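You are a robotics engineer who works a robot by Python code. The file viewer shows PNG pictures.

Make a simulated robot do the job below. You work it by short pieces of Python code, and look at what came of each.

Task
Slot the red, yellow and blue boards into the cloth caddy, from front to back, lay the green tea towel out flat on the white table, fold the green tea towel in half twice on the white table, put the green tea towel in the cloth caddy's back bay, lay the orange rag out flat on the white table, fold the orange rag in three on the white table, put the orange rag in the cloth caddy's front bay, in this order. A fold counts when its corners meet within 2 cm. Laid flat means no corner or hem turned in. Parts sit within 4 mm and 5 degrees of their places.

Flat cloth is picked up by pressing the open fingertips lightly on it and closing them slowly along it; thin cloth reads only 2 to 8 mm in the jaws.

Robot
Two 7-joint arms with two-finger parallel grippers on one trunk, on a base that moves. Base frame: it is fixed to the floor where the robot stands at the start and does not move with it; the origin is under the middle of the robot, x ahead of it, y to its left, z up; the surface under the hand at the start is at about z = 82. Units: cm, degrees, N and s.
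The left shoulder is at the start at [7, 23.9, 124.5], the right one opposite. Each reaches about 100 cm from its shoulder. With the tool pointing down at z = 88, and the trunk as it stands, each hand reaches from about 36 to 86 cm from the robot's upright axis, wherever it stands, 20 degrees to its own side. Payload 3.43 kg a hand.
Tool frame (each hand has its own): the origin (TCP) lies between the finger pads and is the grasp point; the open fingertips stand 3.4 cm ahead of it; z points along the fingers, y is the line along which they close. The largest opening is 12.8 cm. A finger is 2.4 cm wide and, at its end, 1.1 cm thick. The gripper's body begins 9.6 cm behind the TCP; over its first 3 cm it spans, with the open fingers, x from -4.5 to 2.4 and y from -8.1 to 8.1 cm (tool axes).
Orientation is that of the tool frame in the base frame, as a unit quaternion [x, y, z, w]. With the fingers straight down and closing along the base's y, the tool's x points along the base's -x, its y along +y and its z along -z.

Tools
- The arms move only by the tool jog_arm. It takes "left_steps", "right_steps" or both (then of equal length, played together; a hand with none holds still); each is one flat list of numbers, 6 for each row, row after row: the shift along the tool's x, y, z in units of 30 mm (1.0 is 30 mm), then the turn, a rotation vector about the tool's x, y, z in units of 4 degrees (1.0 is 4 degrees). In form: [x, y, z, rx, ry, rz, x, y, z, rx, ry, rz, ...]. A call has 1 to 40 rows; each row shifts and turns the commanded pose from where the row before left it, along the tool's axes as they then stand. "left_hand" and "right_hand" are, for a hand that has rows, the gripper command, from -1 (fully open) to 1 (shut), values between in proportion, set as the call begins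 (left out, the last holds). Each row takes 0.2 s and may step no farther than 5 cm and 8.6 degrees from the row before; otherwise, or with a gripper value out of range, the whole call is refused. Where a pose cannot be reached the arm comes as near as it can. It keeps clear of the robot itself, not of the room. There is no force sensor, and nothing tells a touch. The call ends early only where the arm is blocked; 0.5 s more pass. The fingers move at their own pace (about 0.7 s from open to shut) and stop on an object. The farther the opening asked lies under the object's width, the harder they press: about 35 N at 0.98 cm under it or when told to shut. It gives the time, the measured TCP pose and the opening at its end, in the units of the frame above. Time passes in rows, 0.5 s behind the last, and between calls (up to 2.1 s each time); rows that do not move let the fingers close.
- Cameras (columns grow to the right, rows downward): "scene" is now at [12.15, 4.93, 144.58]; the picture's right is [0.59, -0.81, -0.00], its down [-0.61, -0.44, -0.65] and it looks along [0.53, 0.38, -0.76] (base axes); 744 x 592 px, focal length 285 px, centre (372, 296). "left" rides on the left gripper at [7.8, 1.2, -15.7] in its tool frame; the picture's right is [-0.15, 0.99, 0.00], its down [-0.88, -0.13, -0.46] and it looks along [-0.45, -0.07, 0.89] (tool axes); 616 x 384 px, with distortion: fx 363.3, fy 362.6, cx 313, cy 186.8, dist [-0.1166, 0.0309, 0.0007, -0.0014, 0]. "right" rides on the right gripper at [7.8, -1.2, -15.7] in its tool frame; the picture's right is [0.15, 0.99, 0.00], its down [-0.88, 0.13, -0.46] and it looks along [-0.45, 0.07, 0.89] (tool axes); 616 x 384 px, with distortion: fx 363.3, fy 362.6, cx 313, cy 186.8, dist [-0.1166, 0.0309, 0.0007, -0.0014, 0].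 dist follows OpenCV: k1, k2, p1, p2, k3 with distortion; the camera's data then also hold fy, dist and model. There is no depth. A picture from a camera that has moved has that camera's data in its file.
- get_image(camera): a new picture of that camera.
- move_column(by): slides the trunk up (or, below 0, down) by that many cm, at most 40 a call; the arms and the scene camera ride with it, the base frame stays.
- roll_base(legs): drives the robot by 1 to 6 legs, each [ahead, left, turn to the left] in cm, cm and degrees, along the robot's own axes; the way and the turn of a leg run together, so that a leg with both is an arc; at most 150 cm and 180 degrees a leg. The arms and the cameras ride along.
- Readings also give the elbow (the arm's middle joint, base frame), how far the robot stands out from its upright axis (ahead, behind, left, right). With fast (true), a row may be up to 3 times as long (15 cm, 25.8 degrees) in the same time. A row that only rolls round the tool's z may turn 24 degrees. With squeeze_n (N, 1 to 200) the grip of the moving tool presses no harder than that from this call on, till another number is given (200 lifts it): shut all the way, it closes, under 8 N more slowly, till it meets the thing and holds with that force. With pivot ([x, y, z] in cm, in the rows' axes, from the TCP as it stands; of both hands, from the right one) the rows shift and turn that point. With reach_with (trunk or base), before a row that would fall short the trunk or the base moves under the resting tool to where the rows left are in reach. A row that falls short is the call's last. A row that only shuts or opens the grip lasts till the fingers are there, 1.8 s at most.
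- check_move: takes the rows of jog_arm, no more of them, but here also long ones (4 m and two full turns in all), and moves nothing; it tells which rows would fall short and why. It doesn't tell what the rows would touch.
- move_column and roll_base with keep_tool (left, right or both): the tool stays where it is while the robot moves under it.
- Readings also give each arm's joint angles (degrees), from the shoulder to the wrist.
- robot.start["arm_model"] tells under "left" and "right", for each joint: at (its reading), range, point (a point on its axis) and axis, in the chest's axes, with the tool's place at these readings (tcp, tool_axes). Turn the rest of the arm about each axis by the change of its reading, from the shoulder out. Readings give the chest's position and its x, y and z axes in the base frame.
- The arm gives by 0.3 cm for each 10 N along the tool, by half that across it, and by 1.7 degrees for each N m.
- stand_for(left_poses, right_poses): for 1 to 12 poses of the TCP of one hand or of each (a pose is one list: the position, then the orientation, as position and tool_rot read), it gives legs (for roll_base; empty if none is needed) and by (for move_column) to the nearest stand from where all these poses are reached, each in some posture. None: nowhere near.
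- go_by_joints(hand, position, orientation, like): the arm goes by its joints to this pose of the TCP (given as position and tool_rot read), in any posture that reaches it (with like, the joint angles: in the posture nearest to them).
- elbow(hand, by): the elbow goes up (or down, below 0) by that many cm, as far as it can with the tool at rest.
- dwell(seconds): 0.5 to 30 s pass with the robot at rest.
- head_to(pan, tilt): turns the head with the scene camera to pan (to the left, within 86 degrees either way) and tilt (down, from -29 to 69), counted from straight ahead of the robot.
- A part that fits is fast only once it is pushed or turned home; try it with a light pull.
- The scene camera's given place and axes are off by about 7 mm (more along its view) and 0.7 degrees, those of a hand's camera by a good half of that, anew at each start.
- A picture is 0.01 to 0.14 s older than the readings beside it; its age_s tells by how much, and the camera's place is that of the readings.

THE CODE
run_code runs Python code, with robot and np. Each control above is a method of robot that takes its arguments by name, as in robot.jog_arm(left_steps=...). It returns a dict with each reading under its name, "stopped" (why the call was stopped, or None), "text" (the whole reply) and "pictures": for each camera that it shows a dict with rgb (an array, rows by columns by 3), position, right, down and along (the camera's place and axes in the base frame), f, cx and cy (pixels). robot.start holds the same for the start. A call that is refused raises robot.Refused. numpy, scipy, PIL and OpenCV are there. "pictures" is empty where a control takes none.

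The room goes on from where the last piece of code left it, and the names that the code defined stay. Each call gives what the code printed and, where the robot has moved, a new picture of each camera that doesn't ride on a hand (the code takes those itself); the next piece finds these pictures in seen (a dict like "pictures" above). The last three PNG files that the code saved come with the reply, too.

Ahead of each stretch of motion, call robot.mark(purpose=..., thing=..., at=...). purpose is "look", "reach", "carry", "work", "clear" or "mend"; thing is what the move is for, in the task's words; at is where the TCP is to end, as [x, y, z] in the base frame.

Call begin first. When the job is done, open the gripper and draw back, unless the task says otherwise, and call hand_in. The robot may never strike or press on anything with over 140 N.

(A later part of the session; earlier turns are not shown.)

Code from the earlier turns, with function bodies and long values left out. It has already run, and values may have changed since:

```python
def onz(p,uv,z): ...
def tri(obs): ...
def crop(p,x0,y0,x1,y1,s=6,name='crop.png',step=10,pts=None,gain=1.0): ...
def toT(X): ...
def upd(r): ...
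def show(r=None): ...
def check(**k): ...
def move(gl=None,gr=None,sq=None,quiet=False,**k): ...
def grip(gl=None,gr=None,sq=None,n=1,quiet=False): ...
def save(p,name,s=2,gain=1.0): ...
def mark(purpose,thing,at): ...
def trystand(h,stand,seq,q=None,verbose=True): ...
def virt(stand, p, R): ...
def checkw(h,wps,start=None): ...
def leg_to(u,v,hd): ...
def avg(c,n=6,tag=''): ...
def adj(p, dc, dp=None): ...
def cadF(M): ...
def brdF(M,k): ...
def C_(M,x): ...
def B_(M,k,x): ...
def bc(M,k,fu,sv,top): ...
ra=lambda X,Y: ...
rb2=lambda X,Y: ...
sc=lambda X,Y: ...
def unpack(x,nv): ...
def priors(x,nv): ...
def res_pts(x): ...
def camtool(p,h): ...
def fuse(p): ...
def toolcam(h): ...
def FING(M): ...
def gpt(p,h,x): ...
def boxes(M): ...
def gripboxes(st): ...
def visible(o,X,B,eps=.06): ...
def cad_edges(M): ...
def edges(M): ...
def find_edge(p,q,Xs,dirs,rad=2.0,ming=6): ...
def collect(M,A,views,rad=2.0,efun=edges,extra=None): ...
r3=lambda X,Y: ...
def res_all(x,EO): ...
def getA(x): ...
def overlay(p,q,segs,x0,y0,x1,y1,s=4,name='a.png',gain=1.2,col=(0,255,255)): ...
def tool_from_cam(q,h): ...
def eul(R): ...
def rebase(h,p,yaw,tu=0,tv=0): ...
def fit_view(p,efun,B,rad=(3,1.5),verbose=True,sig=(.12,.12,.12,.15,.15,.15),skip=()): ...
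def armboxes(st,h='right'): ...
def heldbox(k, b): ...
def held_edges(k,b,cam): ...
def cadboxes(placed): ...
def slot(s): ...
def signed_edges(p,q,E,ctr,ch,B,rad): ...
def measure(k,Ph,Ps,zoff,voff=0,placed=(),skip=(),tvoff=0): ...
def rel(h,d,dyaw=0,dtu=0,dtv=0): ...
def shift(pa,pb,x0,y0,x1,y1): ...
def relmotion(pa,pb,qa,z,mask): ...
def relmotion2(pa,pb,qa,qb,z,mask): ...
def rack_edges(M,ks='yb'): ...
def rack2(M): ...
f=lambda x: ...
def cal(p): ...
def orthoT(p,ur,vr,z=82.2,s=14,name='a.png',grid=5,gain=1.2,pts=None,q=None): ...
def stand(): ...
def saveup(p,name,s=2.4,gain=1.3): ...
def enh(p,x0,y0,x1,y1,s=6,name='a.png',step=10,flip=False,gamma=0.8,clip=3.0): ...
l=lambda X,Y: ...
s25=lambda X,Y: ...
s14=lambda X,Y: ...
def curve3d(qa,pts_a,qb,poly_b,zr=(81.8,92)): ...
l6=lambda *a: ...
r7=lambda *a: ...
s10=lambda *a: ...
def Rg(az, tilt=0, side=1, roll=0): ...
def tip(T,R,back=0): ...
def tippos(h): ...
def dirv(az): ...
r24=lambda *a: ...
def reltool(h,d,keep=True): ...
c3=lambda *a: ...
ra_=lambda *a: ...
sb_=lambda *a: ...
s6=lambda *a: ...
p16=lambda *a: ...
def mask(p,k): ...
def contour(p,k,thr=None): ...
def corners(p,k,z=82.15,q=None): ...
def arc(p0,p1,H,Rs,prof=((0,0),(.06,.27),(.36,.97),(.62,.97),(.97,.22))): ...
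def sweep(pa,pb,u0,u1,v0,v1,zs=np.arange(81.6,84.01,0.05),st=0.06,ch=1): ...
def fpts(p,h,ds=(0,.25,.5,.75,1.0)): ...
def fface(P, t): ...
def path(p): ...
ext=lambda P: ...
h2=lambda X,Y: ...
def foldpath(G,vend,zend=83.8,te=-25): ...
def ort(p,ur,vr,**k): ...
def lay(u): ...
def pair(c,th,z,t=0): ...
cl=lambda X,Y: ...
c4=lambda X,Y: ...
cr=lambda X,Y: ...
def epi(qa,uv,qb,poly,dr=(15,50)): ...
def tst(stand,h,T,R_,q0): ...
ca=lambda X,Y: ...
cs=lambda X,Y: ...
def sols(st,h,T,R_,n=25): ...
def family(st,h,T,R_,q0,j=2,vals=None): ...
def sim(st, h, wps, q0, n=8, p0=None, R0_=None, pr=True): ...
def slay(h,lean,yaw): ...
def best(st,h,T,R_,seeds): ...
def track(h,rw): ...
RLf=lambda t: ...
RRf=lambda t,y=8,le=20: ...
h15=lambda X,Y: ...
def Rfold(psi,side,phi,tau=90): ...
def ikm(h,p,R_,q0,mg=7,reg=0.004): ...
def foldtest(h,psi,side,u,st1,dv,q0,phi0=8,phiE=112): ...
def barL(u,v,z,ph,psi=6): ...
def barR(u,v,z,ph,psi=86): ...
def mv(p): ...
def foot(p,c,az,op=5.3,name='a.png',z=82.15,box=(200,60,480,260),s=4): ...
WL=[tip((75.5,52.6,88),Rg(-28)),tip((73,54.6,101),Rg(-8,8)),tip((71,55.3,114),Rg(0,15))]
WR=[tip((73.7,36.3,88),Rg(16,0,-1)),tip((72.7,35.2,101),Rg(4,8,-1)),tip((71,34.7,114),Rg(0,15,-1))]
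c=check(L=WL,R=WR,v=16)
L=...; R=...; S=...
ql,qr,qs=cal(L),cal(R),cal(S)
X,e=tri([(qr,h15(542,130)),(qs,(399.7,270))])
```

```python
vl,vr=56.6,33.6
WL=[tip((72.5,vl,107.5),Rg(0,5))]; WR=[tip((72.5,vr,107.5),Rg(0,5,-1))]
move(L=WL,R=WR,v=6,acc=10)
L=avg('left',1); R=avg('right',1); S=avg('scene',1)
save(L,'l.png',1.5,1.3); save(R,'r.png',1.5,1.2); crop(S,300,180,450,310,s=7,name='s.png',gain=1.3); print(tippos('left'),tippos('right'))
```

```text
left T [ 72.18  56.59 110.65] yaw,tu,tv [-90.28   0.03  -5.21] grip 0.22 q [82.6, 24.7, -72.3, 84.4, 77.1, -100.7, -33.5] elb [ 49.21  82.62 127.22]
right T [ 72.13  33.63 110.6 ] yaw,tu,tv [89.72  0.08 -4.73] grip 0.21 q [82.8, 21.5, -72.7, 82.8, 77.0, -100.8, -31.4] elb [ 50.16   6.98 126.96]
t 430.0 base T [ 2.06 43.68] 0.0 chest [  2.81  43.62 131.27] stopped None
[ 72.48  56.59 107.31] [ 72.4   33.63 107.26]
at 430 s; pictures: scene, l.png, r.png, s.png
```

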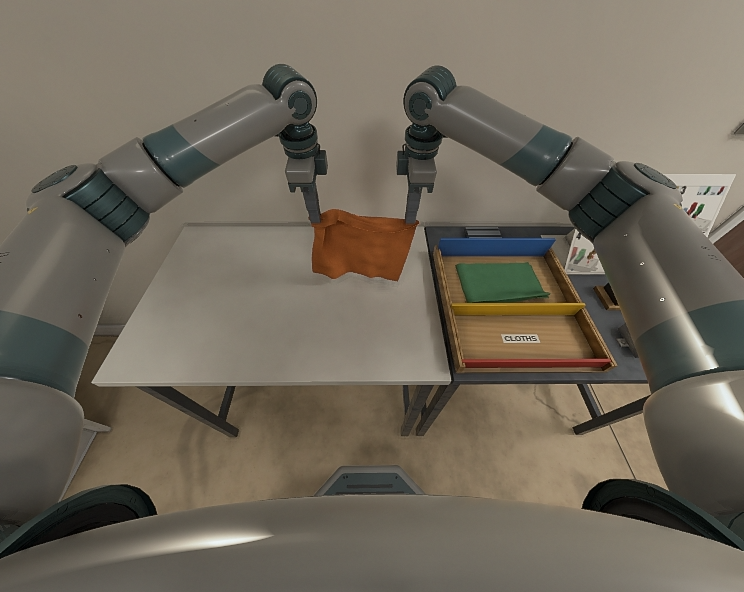

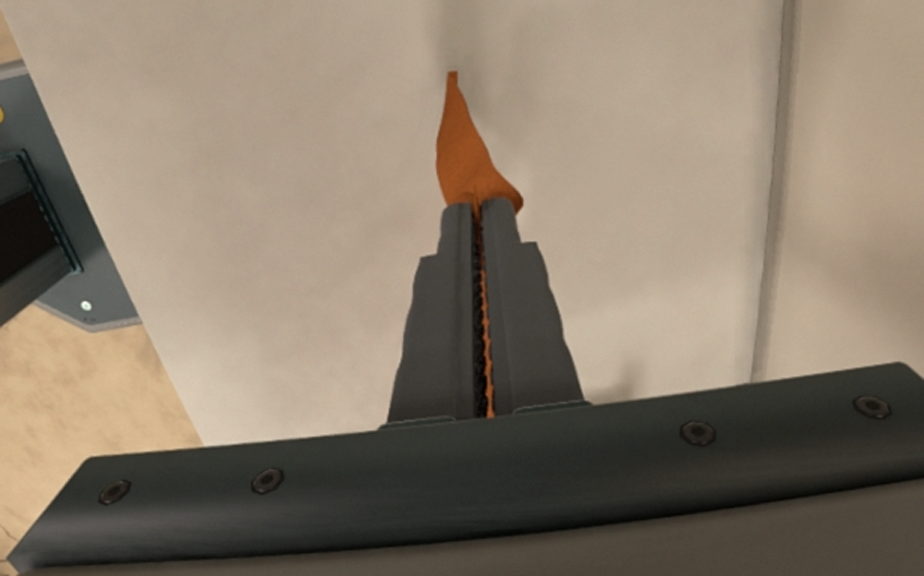

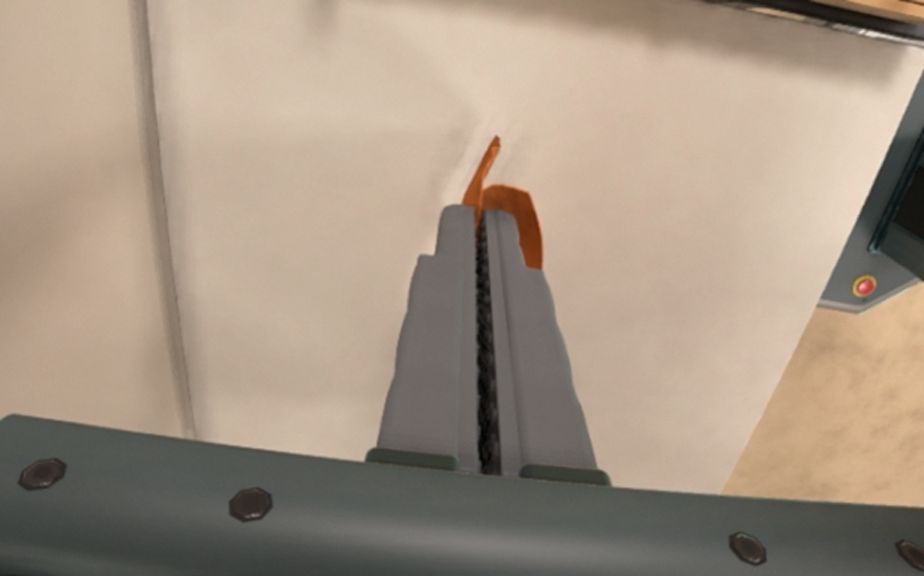

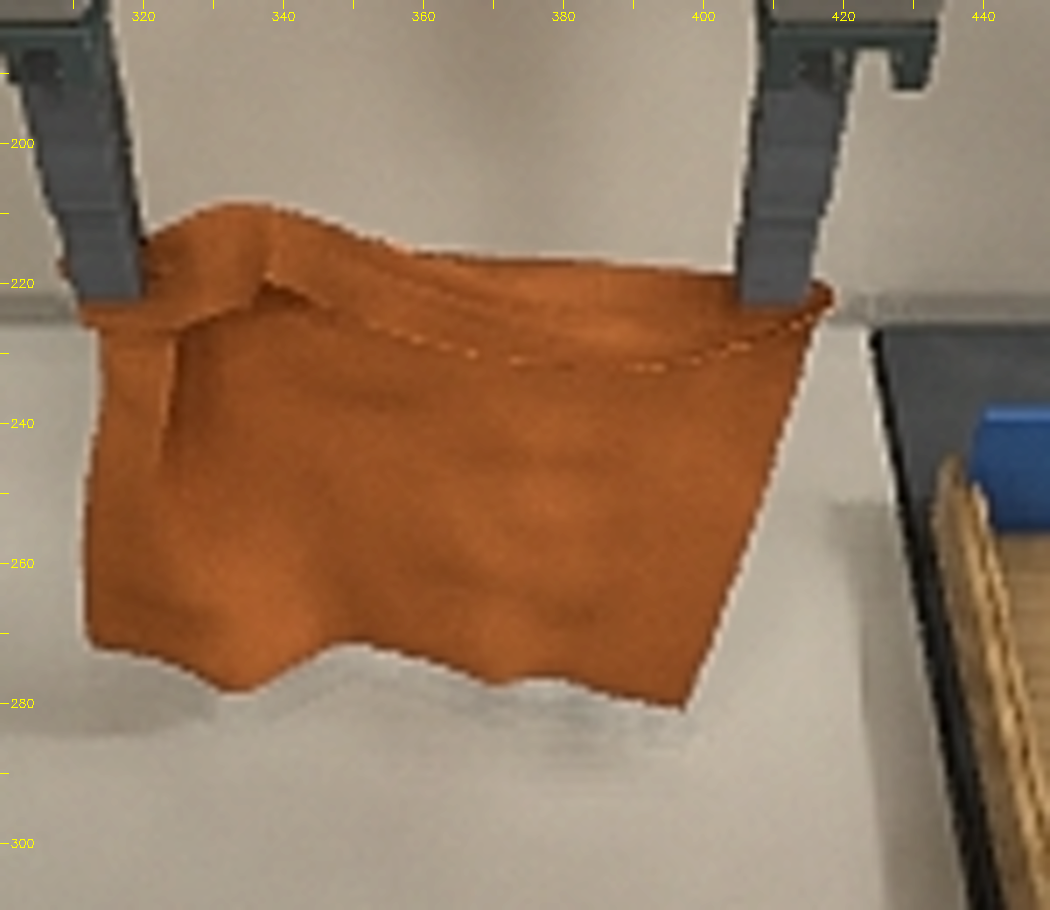

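```python
vl,vr=57.1,33.3
pth=[((77.8,107.0),4),((77.2,104.6),4),((72.5,102.3),6),((62.5,92.5),8),((55.2,86.6),5),((53.2,85.2),1),((53.5,83.3),0)]
WL=[tip((u,vl,z),Rg(0,t,1,8 if 0<i<5 else (4 if i in(0,5) else 0))) for i,((u,z),t) in enumerate(pth)]; WR=[tip((u,vr,z+(0.8 if i<3 else 0.05)),Rg(0,t,-1)) for i,((u,z),t) in enumerate(pth)]
c=check(L=WL,R=WR,v=12,rnd=1.5)
if 'short' not in c['text']:
    move(L=WL,R=WR,v=12,acc=18,rnd=1.5)
    L=avg('left',2); R=avg('right',2); S=avg('scene',2)
    save(L,'l.png',1.5,1.3); save(R,'r.png',1.5,1.2); crop(S,290,250,460,380,s=6,name='s.png',gain=1.3); print(tippos('left'),tippos('right'))
```

```text
19 rows: every row is in reach
left T [53.7  57.02 87.04] yaw,tu,tv [-89.88  -0.07   0.09] grip 0.22 q [60.4, 34.1, -83.3, 110.5, 63.5, -88.8, -14.6] elb [ 41.35  88.76 112.83]
right T [53.57 33.52 86.6 ] yaw,tu,tv [90.2   0.13 -0.34] grip 0.2 q [60.2, 30.0, -83.6, 109.2, 62.3, -89.7, -12.4] elb [ 43.02   1.01 111.83]
t 434.9 base T [ 2.06 43.68] -0.1 chest [  2.73  43.59 130.97] stopped None
[53.7  57.01 83.69] [53.59 33.53 83.25]
at 435 s; pictures: scene, l.png, r.png, s.png
```

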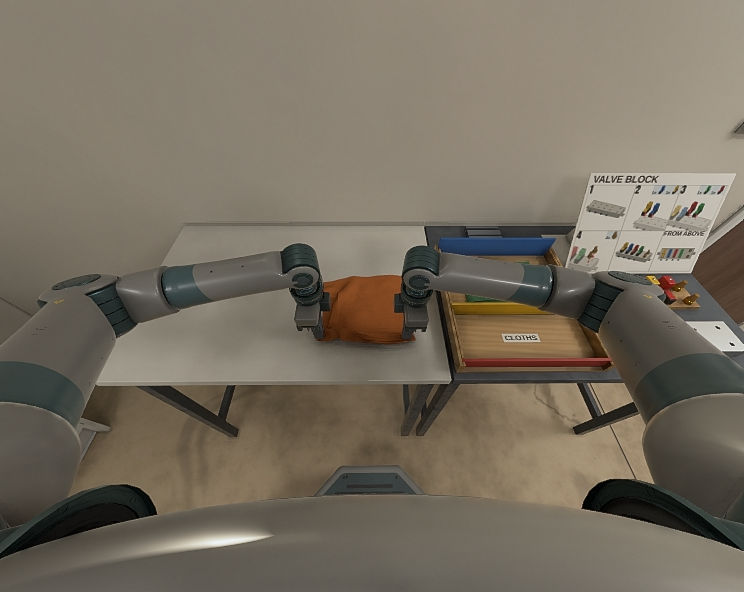

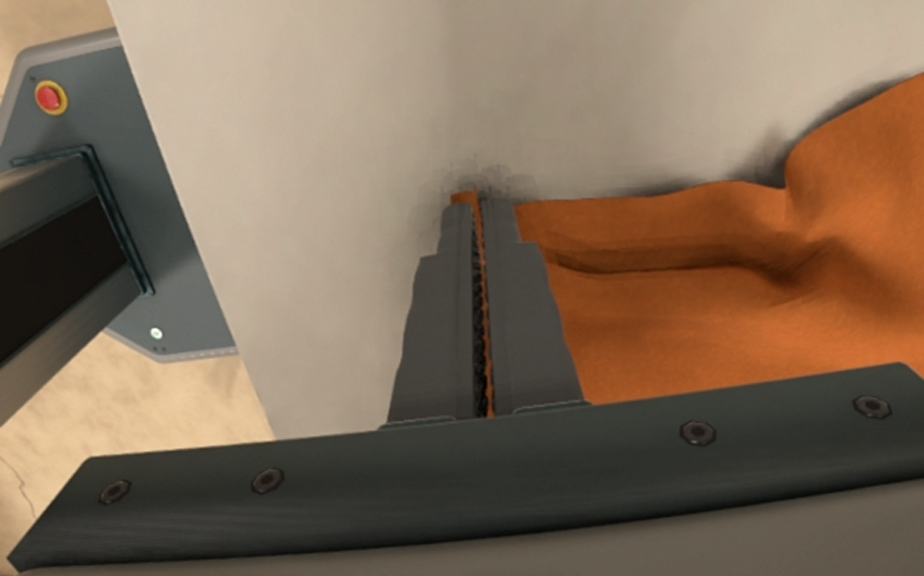

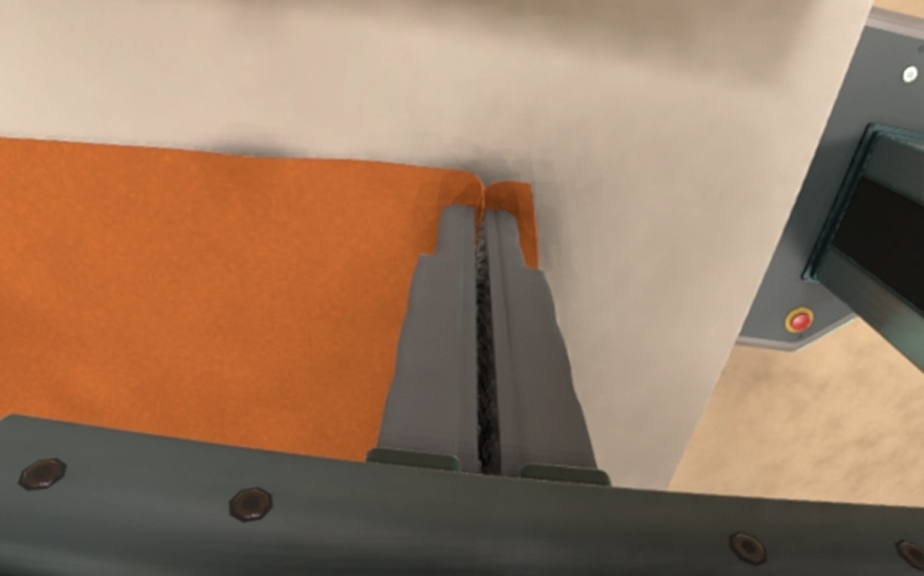

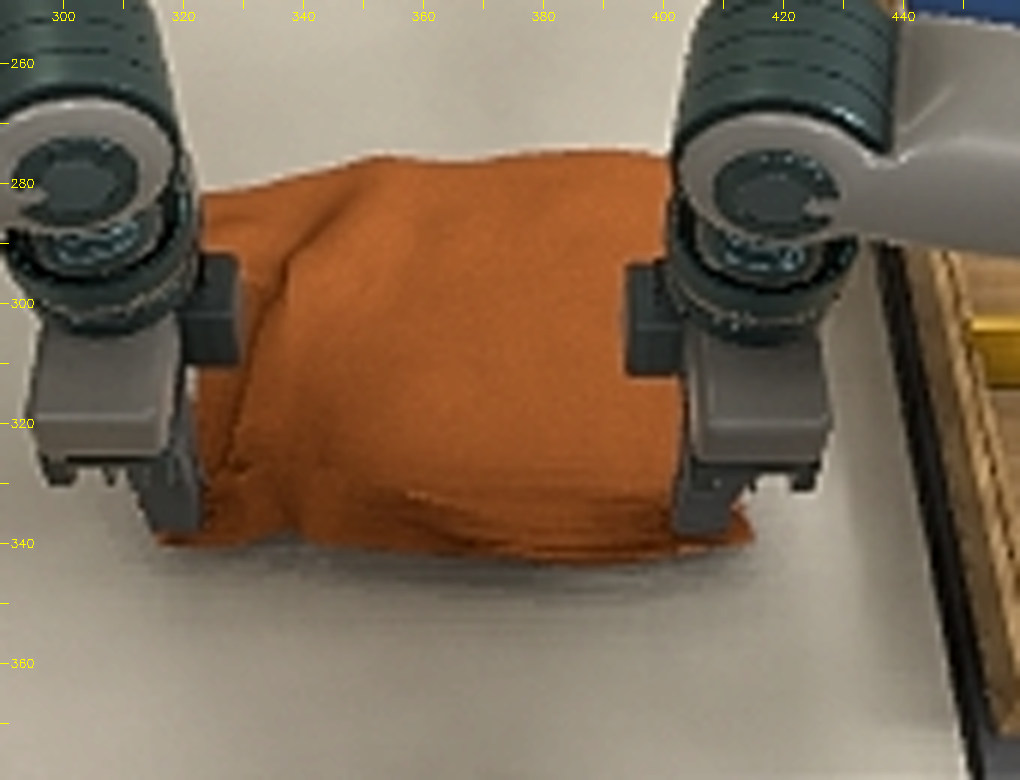

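```python
move(L=[tip((53.4,57.3,82.08),Rg(0))],R=[tip((53.4,33.4,82.12),Rg(0,0,-1))],v=6,quiet=True)
print(tippos('left'),tippos('right'))
move(L=[rel('left',(-3.0,1.3,0))],R=[rel('right',(-3.0,-0.3,0))],gl=5.5,gr=5.5,v=6,acc=25,keep=True)
L=avg('left',2); R=avg('right',2); S=avg('scene',2)
save(L,'l.png',1.5,1.3); save(R,'r.png',1.5,1.2); crop(S,290,250,460,380,s=6,name='s.png',gain=1.3); print(tippos('left'),tippos('right'))
```

```text
[53.23 57.21 82.02] [53.22 33.19 82.26]
left T [50.33 58.48 85.46] yaw,tu,tv [-89.8   -0.26  -0.22] grip 5.54 q [57.7, 37.1, -84.3, 115.5, 60.6, -87.9, -12.3] elb [ 39.59  90.92 111.9 ]
right T [50.49 32.97 85.56] yaw,tu,tv [90.2  -0.15  0.18] grip 5.53 q [58.1, 31.3, -84.6, 113.2, 60.6, -90.1, -9.6] elb [ 42.08   0.21 111.02]
t 437.5 base T [ 2.06 43.68] -0.1 chest [  2.73  43.58 131.06] stopped None
[50.35 58.46 82.11] [50.48 32.97 82.21]
at 438 s; pictures: scene, l.png, r.png, s.png
```

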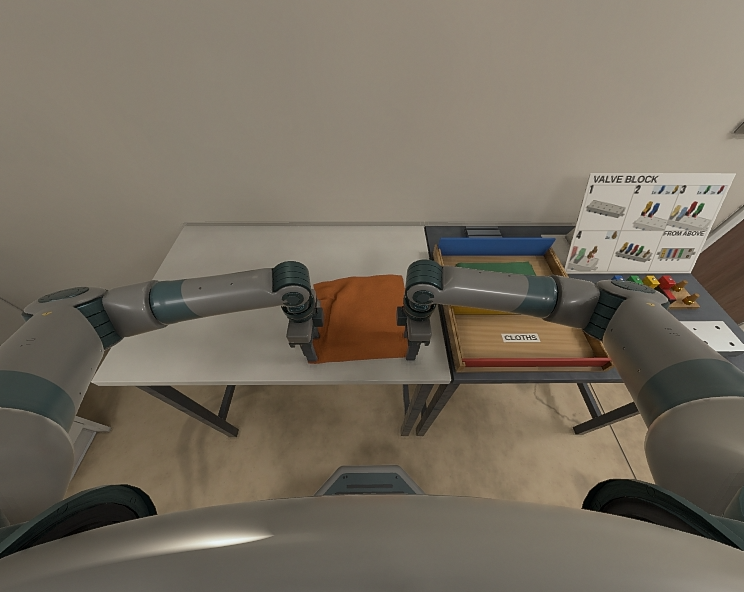

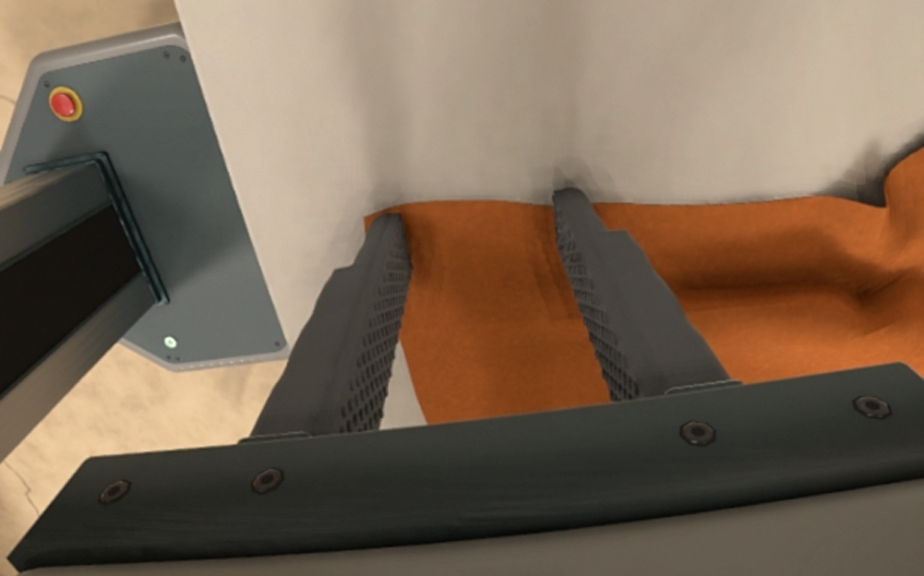

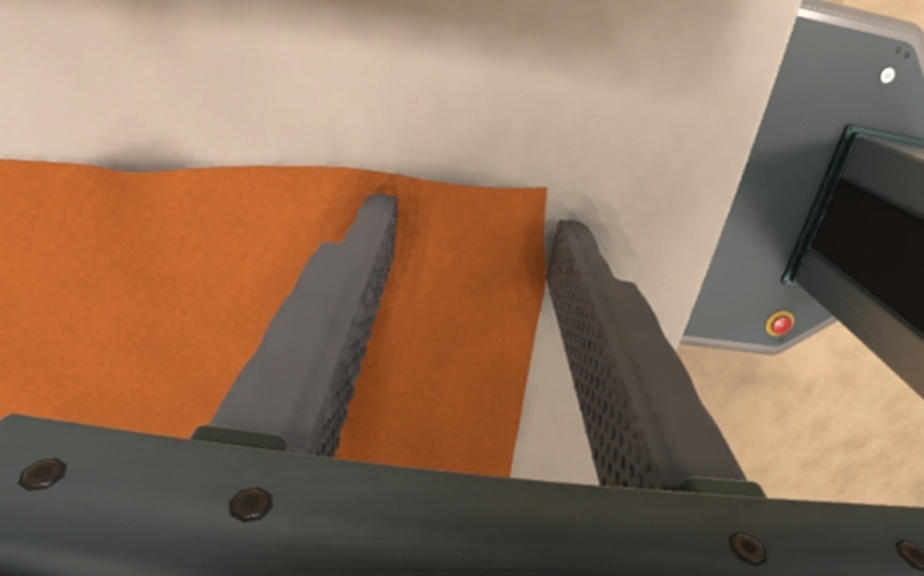

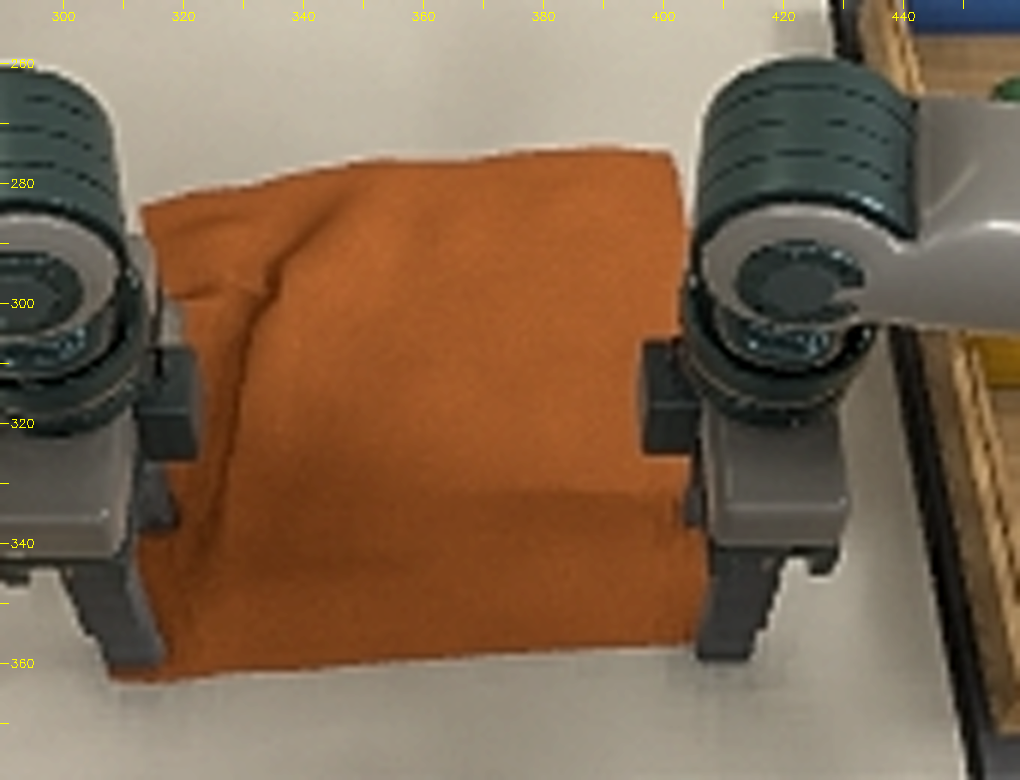

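```python
mark('clear','orange rag',(63,60,97))
WL=[tip((50.5,58.5,86),Rg(0)),tip((63,60.5,93),Rg(0))]; WR=[tip((50.6,33,86),Rg(0,0,-1)),tip((64,32.5,93),Rg(0,0,-1))]
move(L=WL,R=WR,v=16)
L=avg('left',3); R=avg('right',3); S=avg('scene',3)
save(L,'l.png',2,1.3); save(R,'r.png',2,1.2); orthoT(S,(42,82),(25,68),z=82.1,s=22,name='s.png')
```

```text
left T [63.04 60.59 96.19] yaw,tu,tv [-90.21   0.12   0.4 ] grip 5.56 q [70.4, 34.1, -78.2, 98.9, 74.2, -93.1, -27.6] elb [ 44.48  89.09 118.99]
right T [63.99 32.35 96.36] yaw,tu,tv [89.79  0.07 -0.09] grip 5.53 q [70.9, 27.4, -78.4, 95.4, 73.0, -93.9, -24.0] elb [ 46.32   2.77 118.81]
t 439.7 base T [ 2.06 43.68] 0.0 chest [  2.69  43.65 131.04] stopped None
at 440 s; pictures: scene, l.png, r.png, s.png
```

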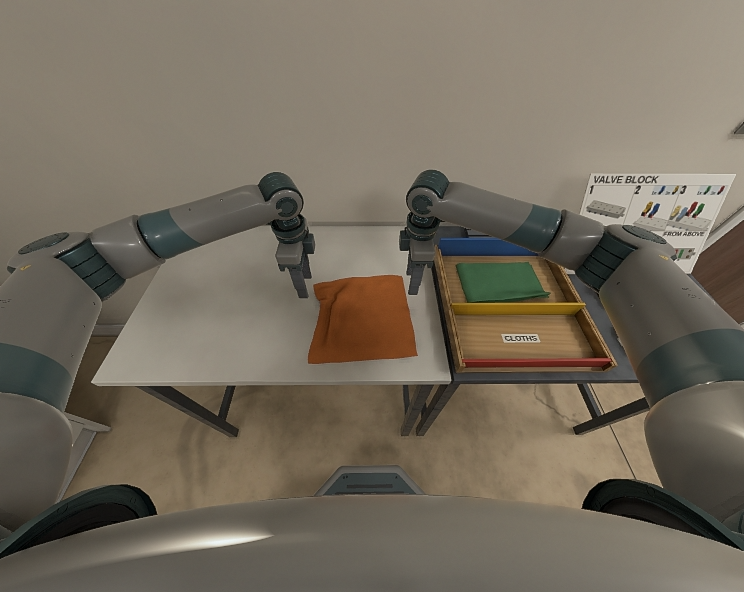

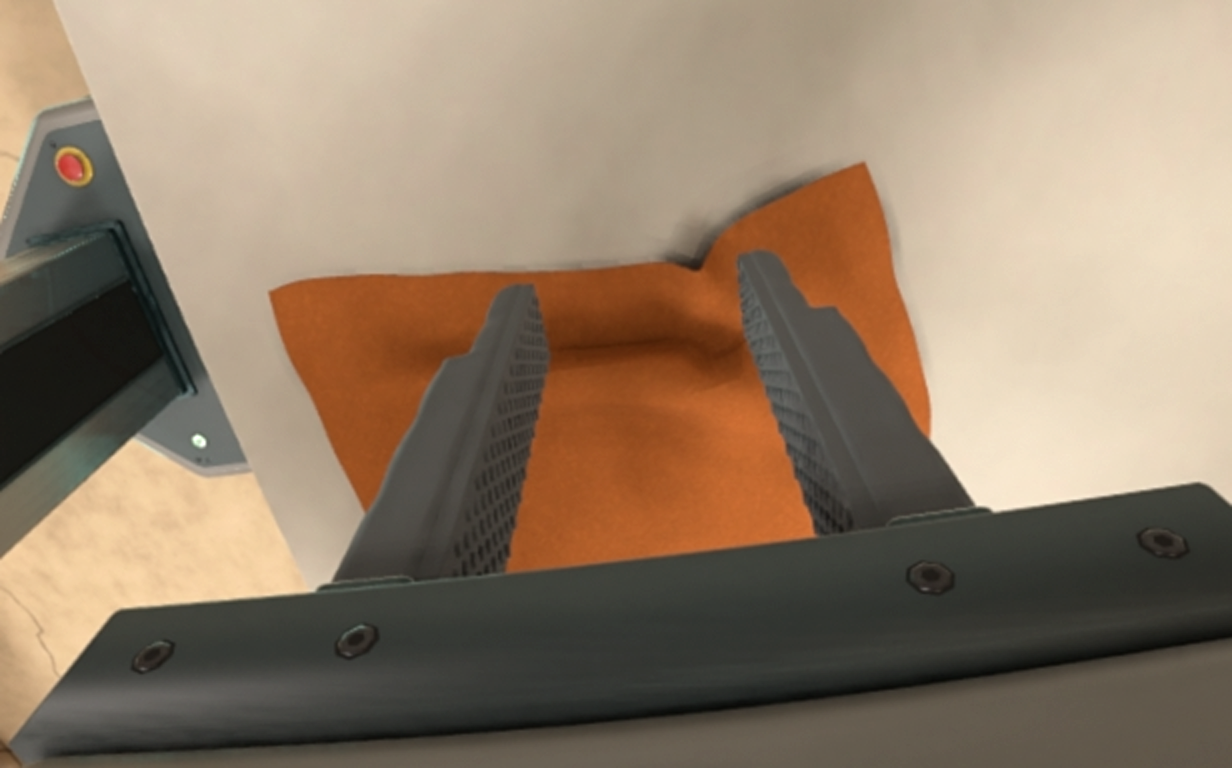

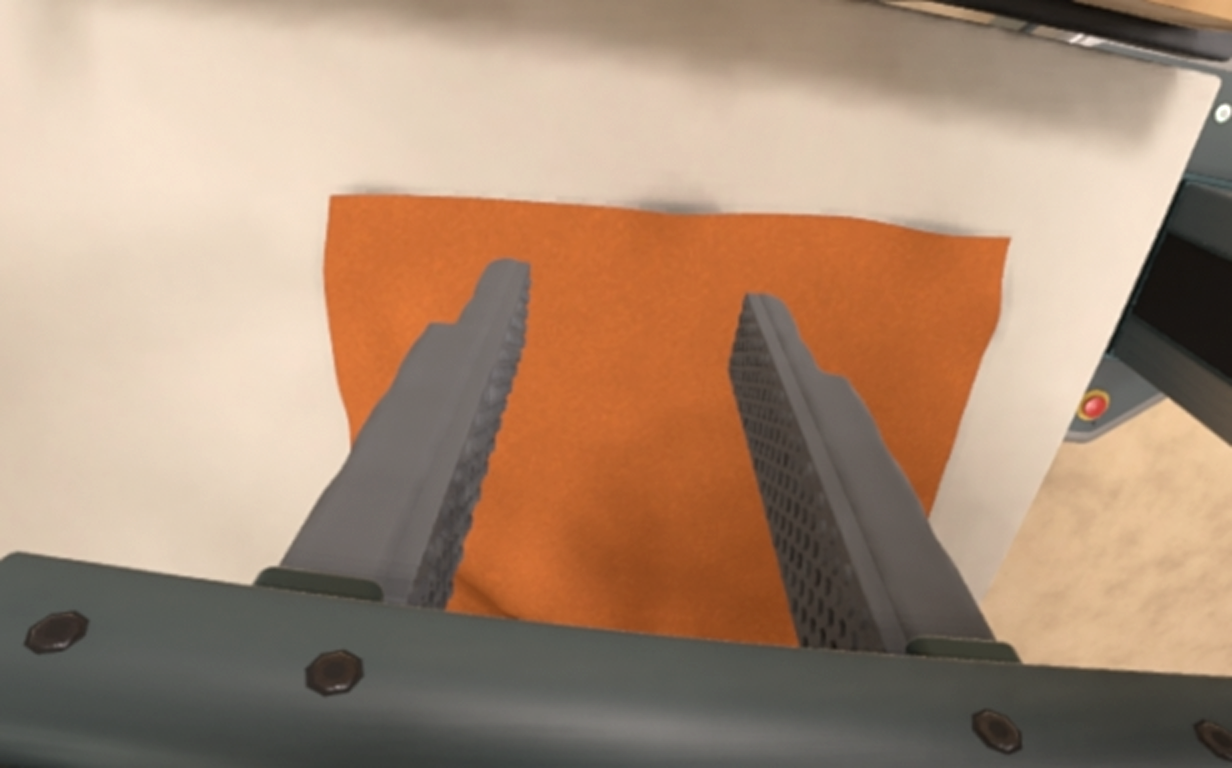

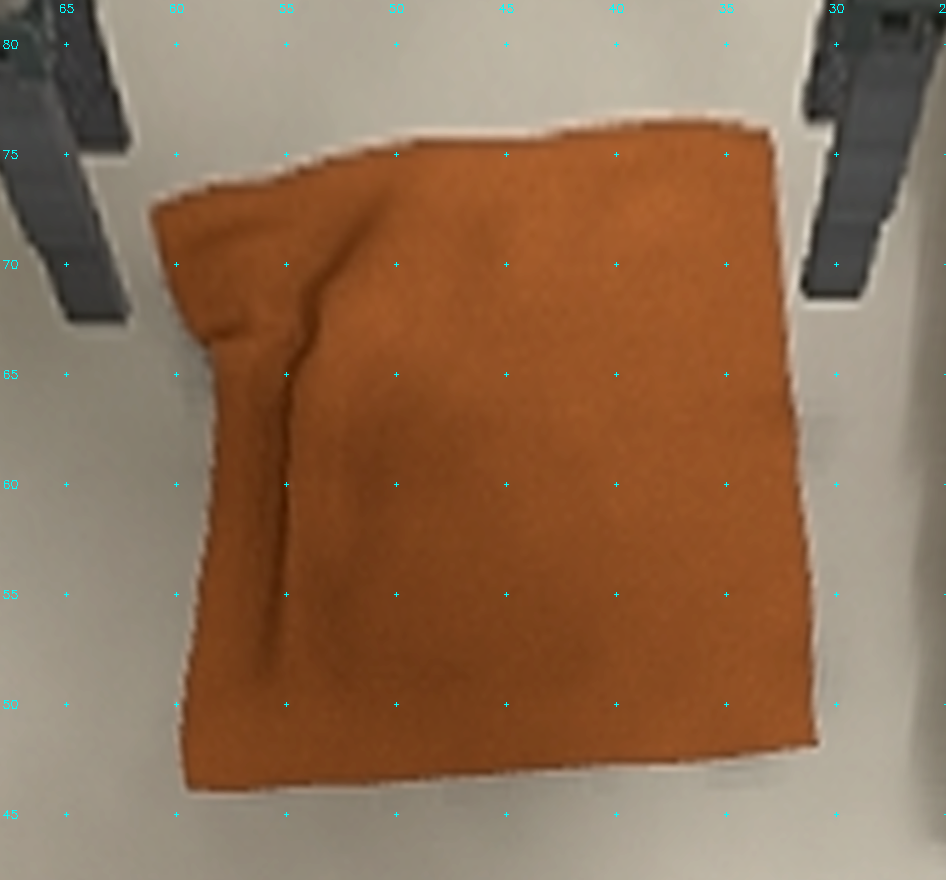

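```python
mark('work','orange rag',(66.5,60.7,85.5))
G=Rg(4)
move(L=[tip((65.6,57.9,85),G),tip((65.6,57.9,82.08),G)],v=12,acc=20,quiet=True); print(tippos('left'))
move(L=[rel('left',(0.8,2.7,0))],gl=7.1,v=5,keep=True,quiet=True); print(tippos('left'))
move(L=[tip((66.3,60.6,86),G),tip((65.0,60.5,90),G)],v=12)
L=avg('left',3); S=avg('scene',3)
save(L,'l.png',2,1.3); orthoT(S,(42,82),(25,68),z=82.1,s=22,name='s.png')
```

```text
[65.66 57.85 82.14]
[66.34 60.46 82.16]
left T [65.03 60.73 93.27] yaw,tu,tv [-85.73   0.15  -0.17] grip 7.14 q [68.5, 32.6, -79.0, 93.8, 71.5, -90.1, -26.3] elb [ 44.45  87.65 118.03]
right T [64.02 32.37 96.34] yaw,tu,tv [89.79 -0.01 -0.16] grip 5.53 q [70.7, 27.3, -78.5, 95.3, 72.8, -93.7, -24.0] elb [ 46.3   3.1 118.8]
t 444.4 base T [ 2.06 43.68] -0.1 chest [  2.75  43.61 131.27] stopped None
at 444 s; pictures: scene, l.png, s.png
```

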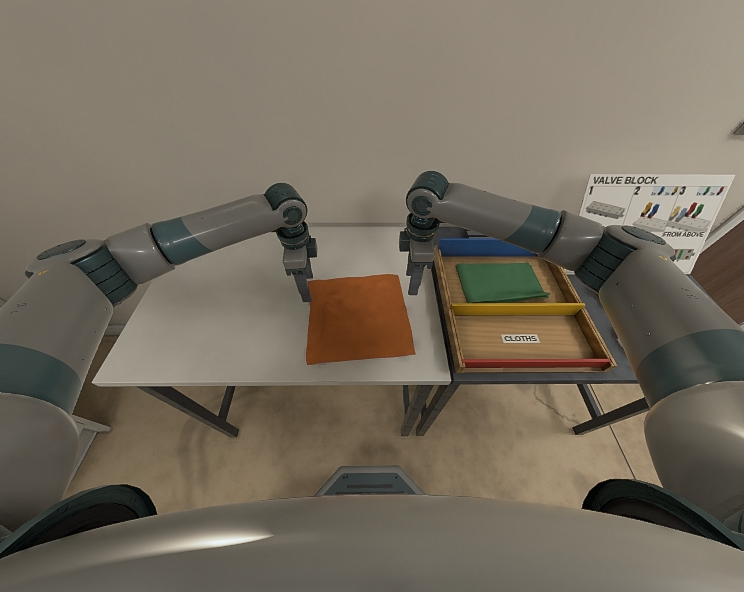

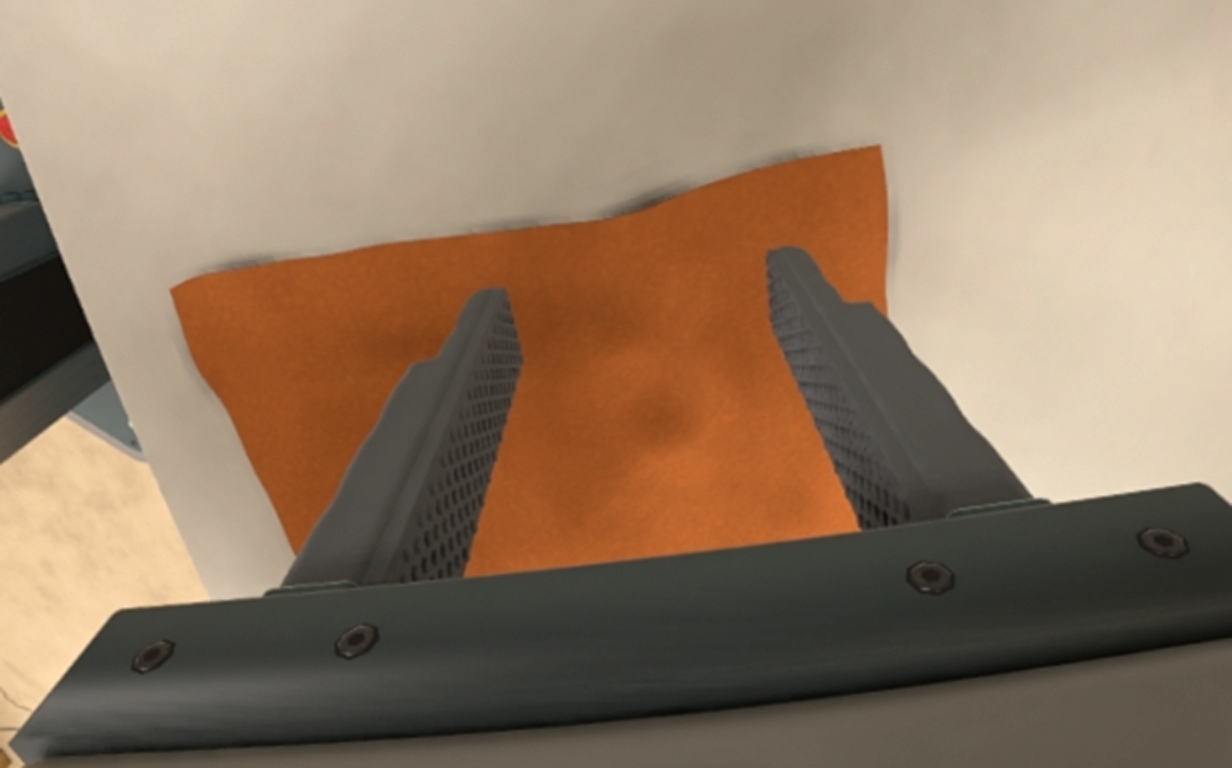

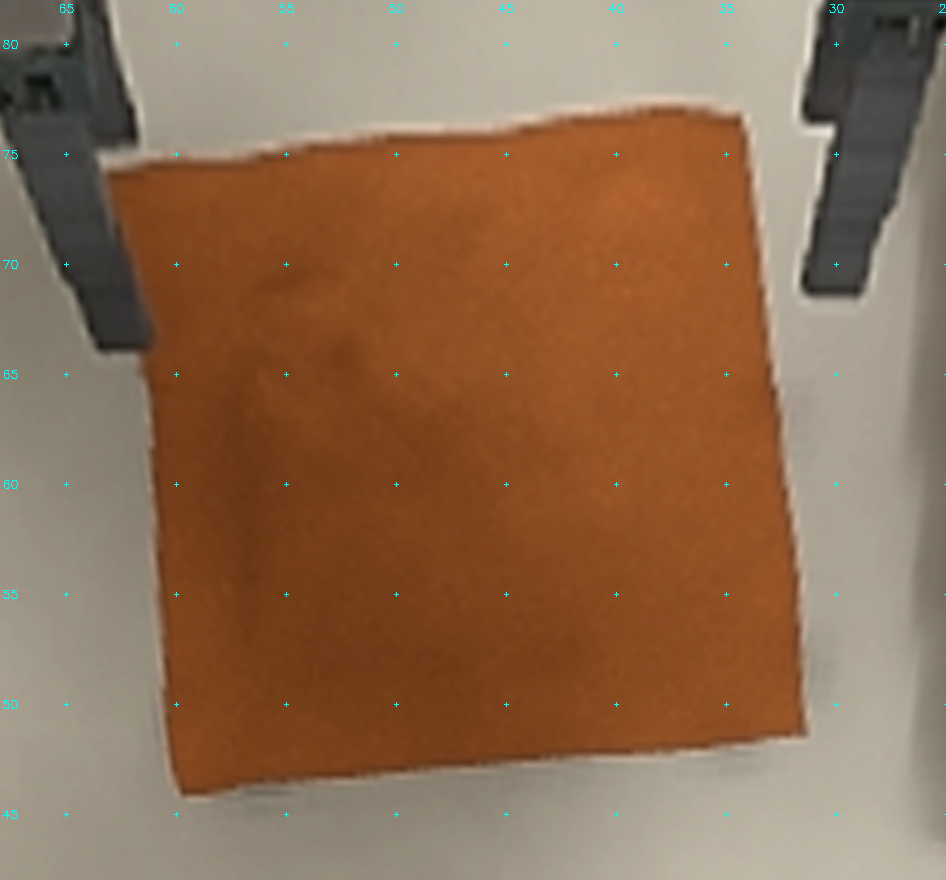

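```python
upd(robot.dwell(seconds=1.5))
R=avg('right',3); L=avg('left',2); S=avg('scene',2); ql,qr=cal(L),cal(R)
def cpts(p,q):
    m=(mask(p,'o')>0.08).astype(np.uint8); import cv2
    cs_,_=cv2.findContours(m,cv2.RETR_EXTERNAL,cv2.CHAIN_APPROX_NONE); cc=max(cs_,key=cv2.contourArea)[:,0,:].astype(float)
    return np.array([toT(x) for x in onz(q,cc,82.12)])[:,:2]
PL,PR,PS=cpts(L,ql),cpts(R,qr),cpts(S,cal(S))
def ext4(P):
    return [P[np.argmax(P@np.array(d))].round(2) for d in ((-1,1),(1,1),(1,-1),(-1,-1))]
print('left cam',ext4(PL)[:2]); print('right cam',ext4(PR)[2:]); print('scene',ext4(PS))
for u in (62,65,68): print(u,PL[abs(PL[:,0]-u)<.15][:,1].max().round(2),PR[abs(PR[:,0]-u-2)<.15][:,1].min().round(2))
save(R,'r.png',1.5,1.2)
```

```text
left cam [array([46.09, 59.84]), array([74.14, 63.3 ])]
right cam [array([76.75, 34.57]), array([48.71, 31.58])]
scene [array([45.95, 59.68]), array([74.06, 62.94]), array([76.52, 34.41]), array([48.89, 31.61])]
62 61.17 33.05
65 61.47 33.3
68 62.39 33.62
at 446 s; pictures: scene, r.png
```

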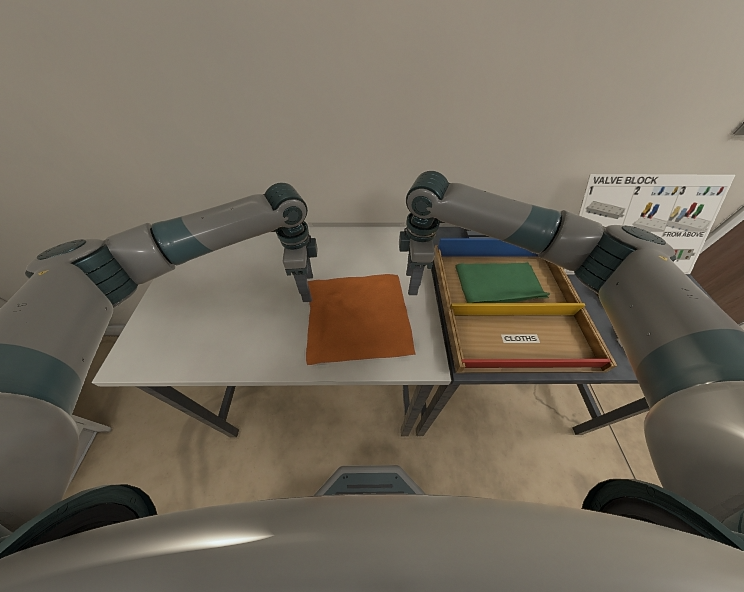

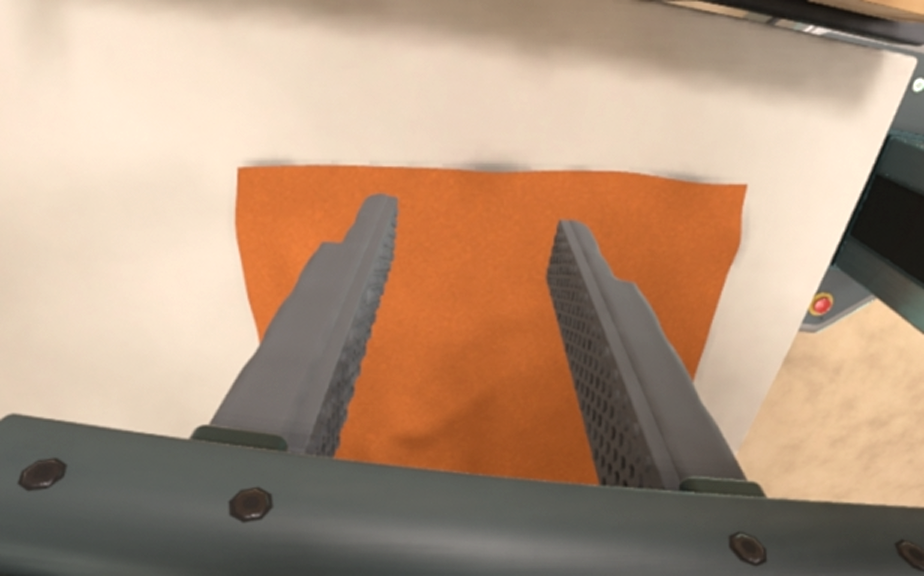

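```python
AZ=5.8; GL=Rg(AZ); GR=Rg(AZ,0,-1); cL,cR=(64.98,59.85),(67.22,35.0)
WL=[tip((*cL,84.5),GL),tip((*cL,82.04),GL)]; WR=[tip((*cR,84.5),GR),tip((*cR,82.08),GR)]
c=check(L=WL,R=WR,v=12)
if 'short' not in c['text']:
    mark('reach','orange rag',(65,59.9,85.4))
    move(L=WL,R=WR,gl=5.3,gr=5.3,v=12,acc=16)
    print(tippos('left'),tippos('right'))
    L=avg('left',2); R=avg('right',2)
    save(L,'l.png',1.5,1.3); save(R,'r.png',1.5,1.2)
```

```text
7 rows: every row is in reach
left T [64.92 59.81 85.58] yaw,tu,tv [-84.26   0.     0.  ] grip 5.35 q [62.7, 29.8, -80.8, 87.8, 66.4, -84.2, -27.2] elb [ 43.8   86.32 114.08]
right T [66.97 35.06 85.53] yaw,tu,tv [95.83 -0.16  0.01] grip 5.34 q [64.5, 20.0, -82.1, 79.3, 66.5, -84.4, -37.0] elb [ 46.79   8.02 113.83]
t 448.2 base T [ 2.06 43.68] -0.1 chest [  2.58  43.72 131.22] stopped None
[64.92 59.81 82.23] [66.97 35.05 82.18]
at 448 s; pictures: scene, l.png, r.png
```

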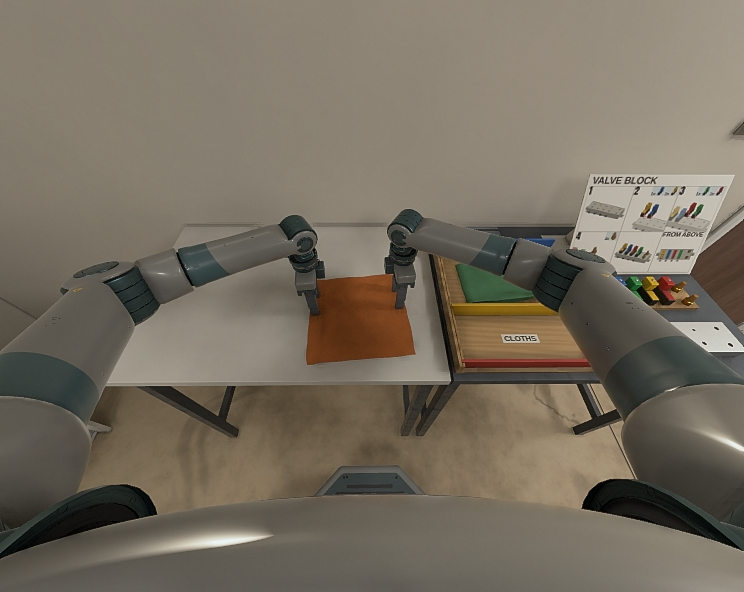

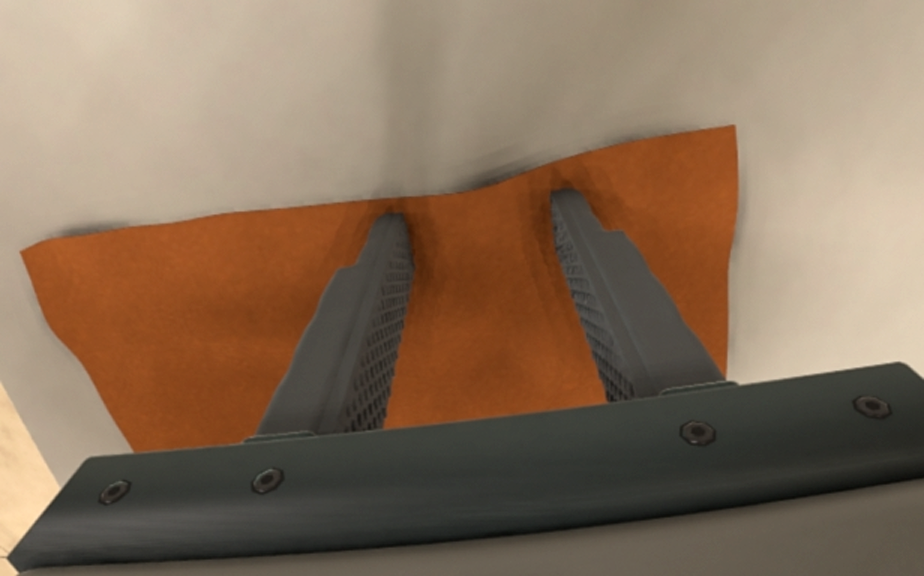

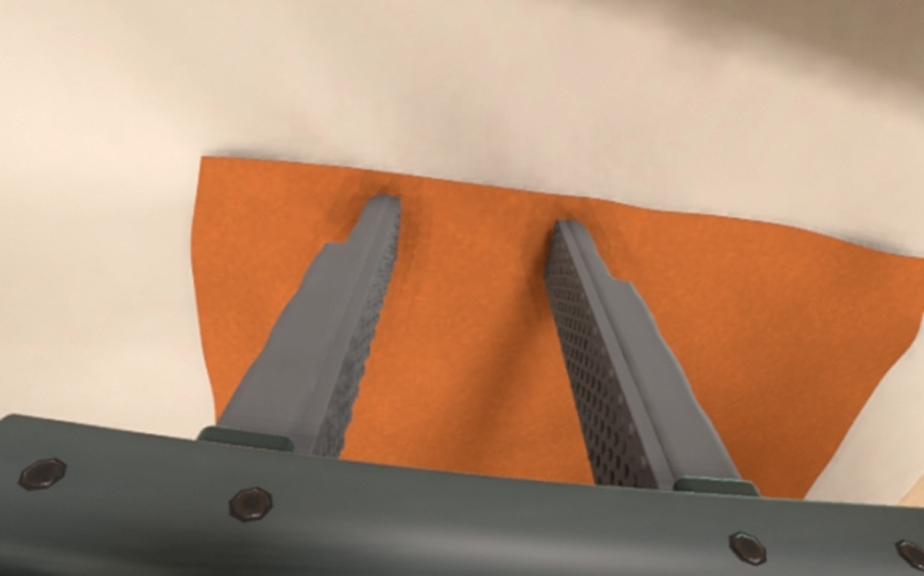

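```python
show()
p=avg('scene',4); save(p,'s.png',2,1.0)
```

```text
left T [64.92 59.81 85.58] yaw,tu,tv [-84.26   0.     0.  ] grip 5.35 q [62.7, 29.8, -80.8, 87.8, 66.4, -84.2, -27.2] elb [ 43.8   86.32 114.08]
right T [66.97 35.06 85.53] yaw,tu,tv [95.83 -0.16  0.01] grip 5.34 q [64.5, 20.0, -82.1, 79.3, 66.5, -84.4, -37.0] elb [ 46.79   8.02 113.83]
t 448.2 base T [ 2.06 43.68] -0.1 chest [  2.58  43.72 131.22] stopped None
at 448 s; pictures: s.png
```

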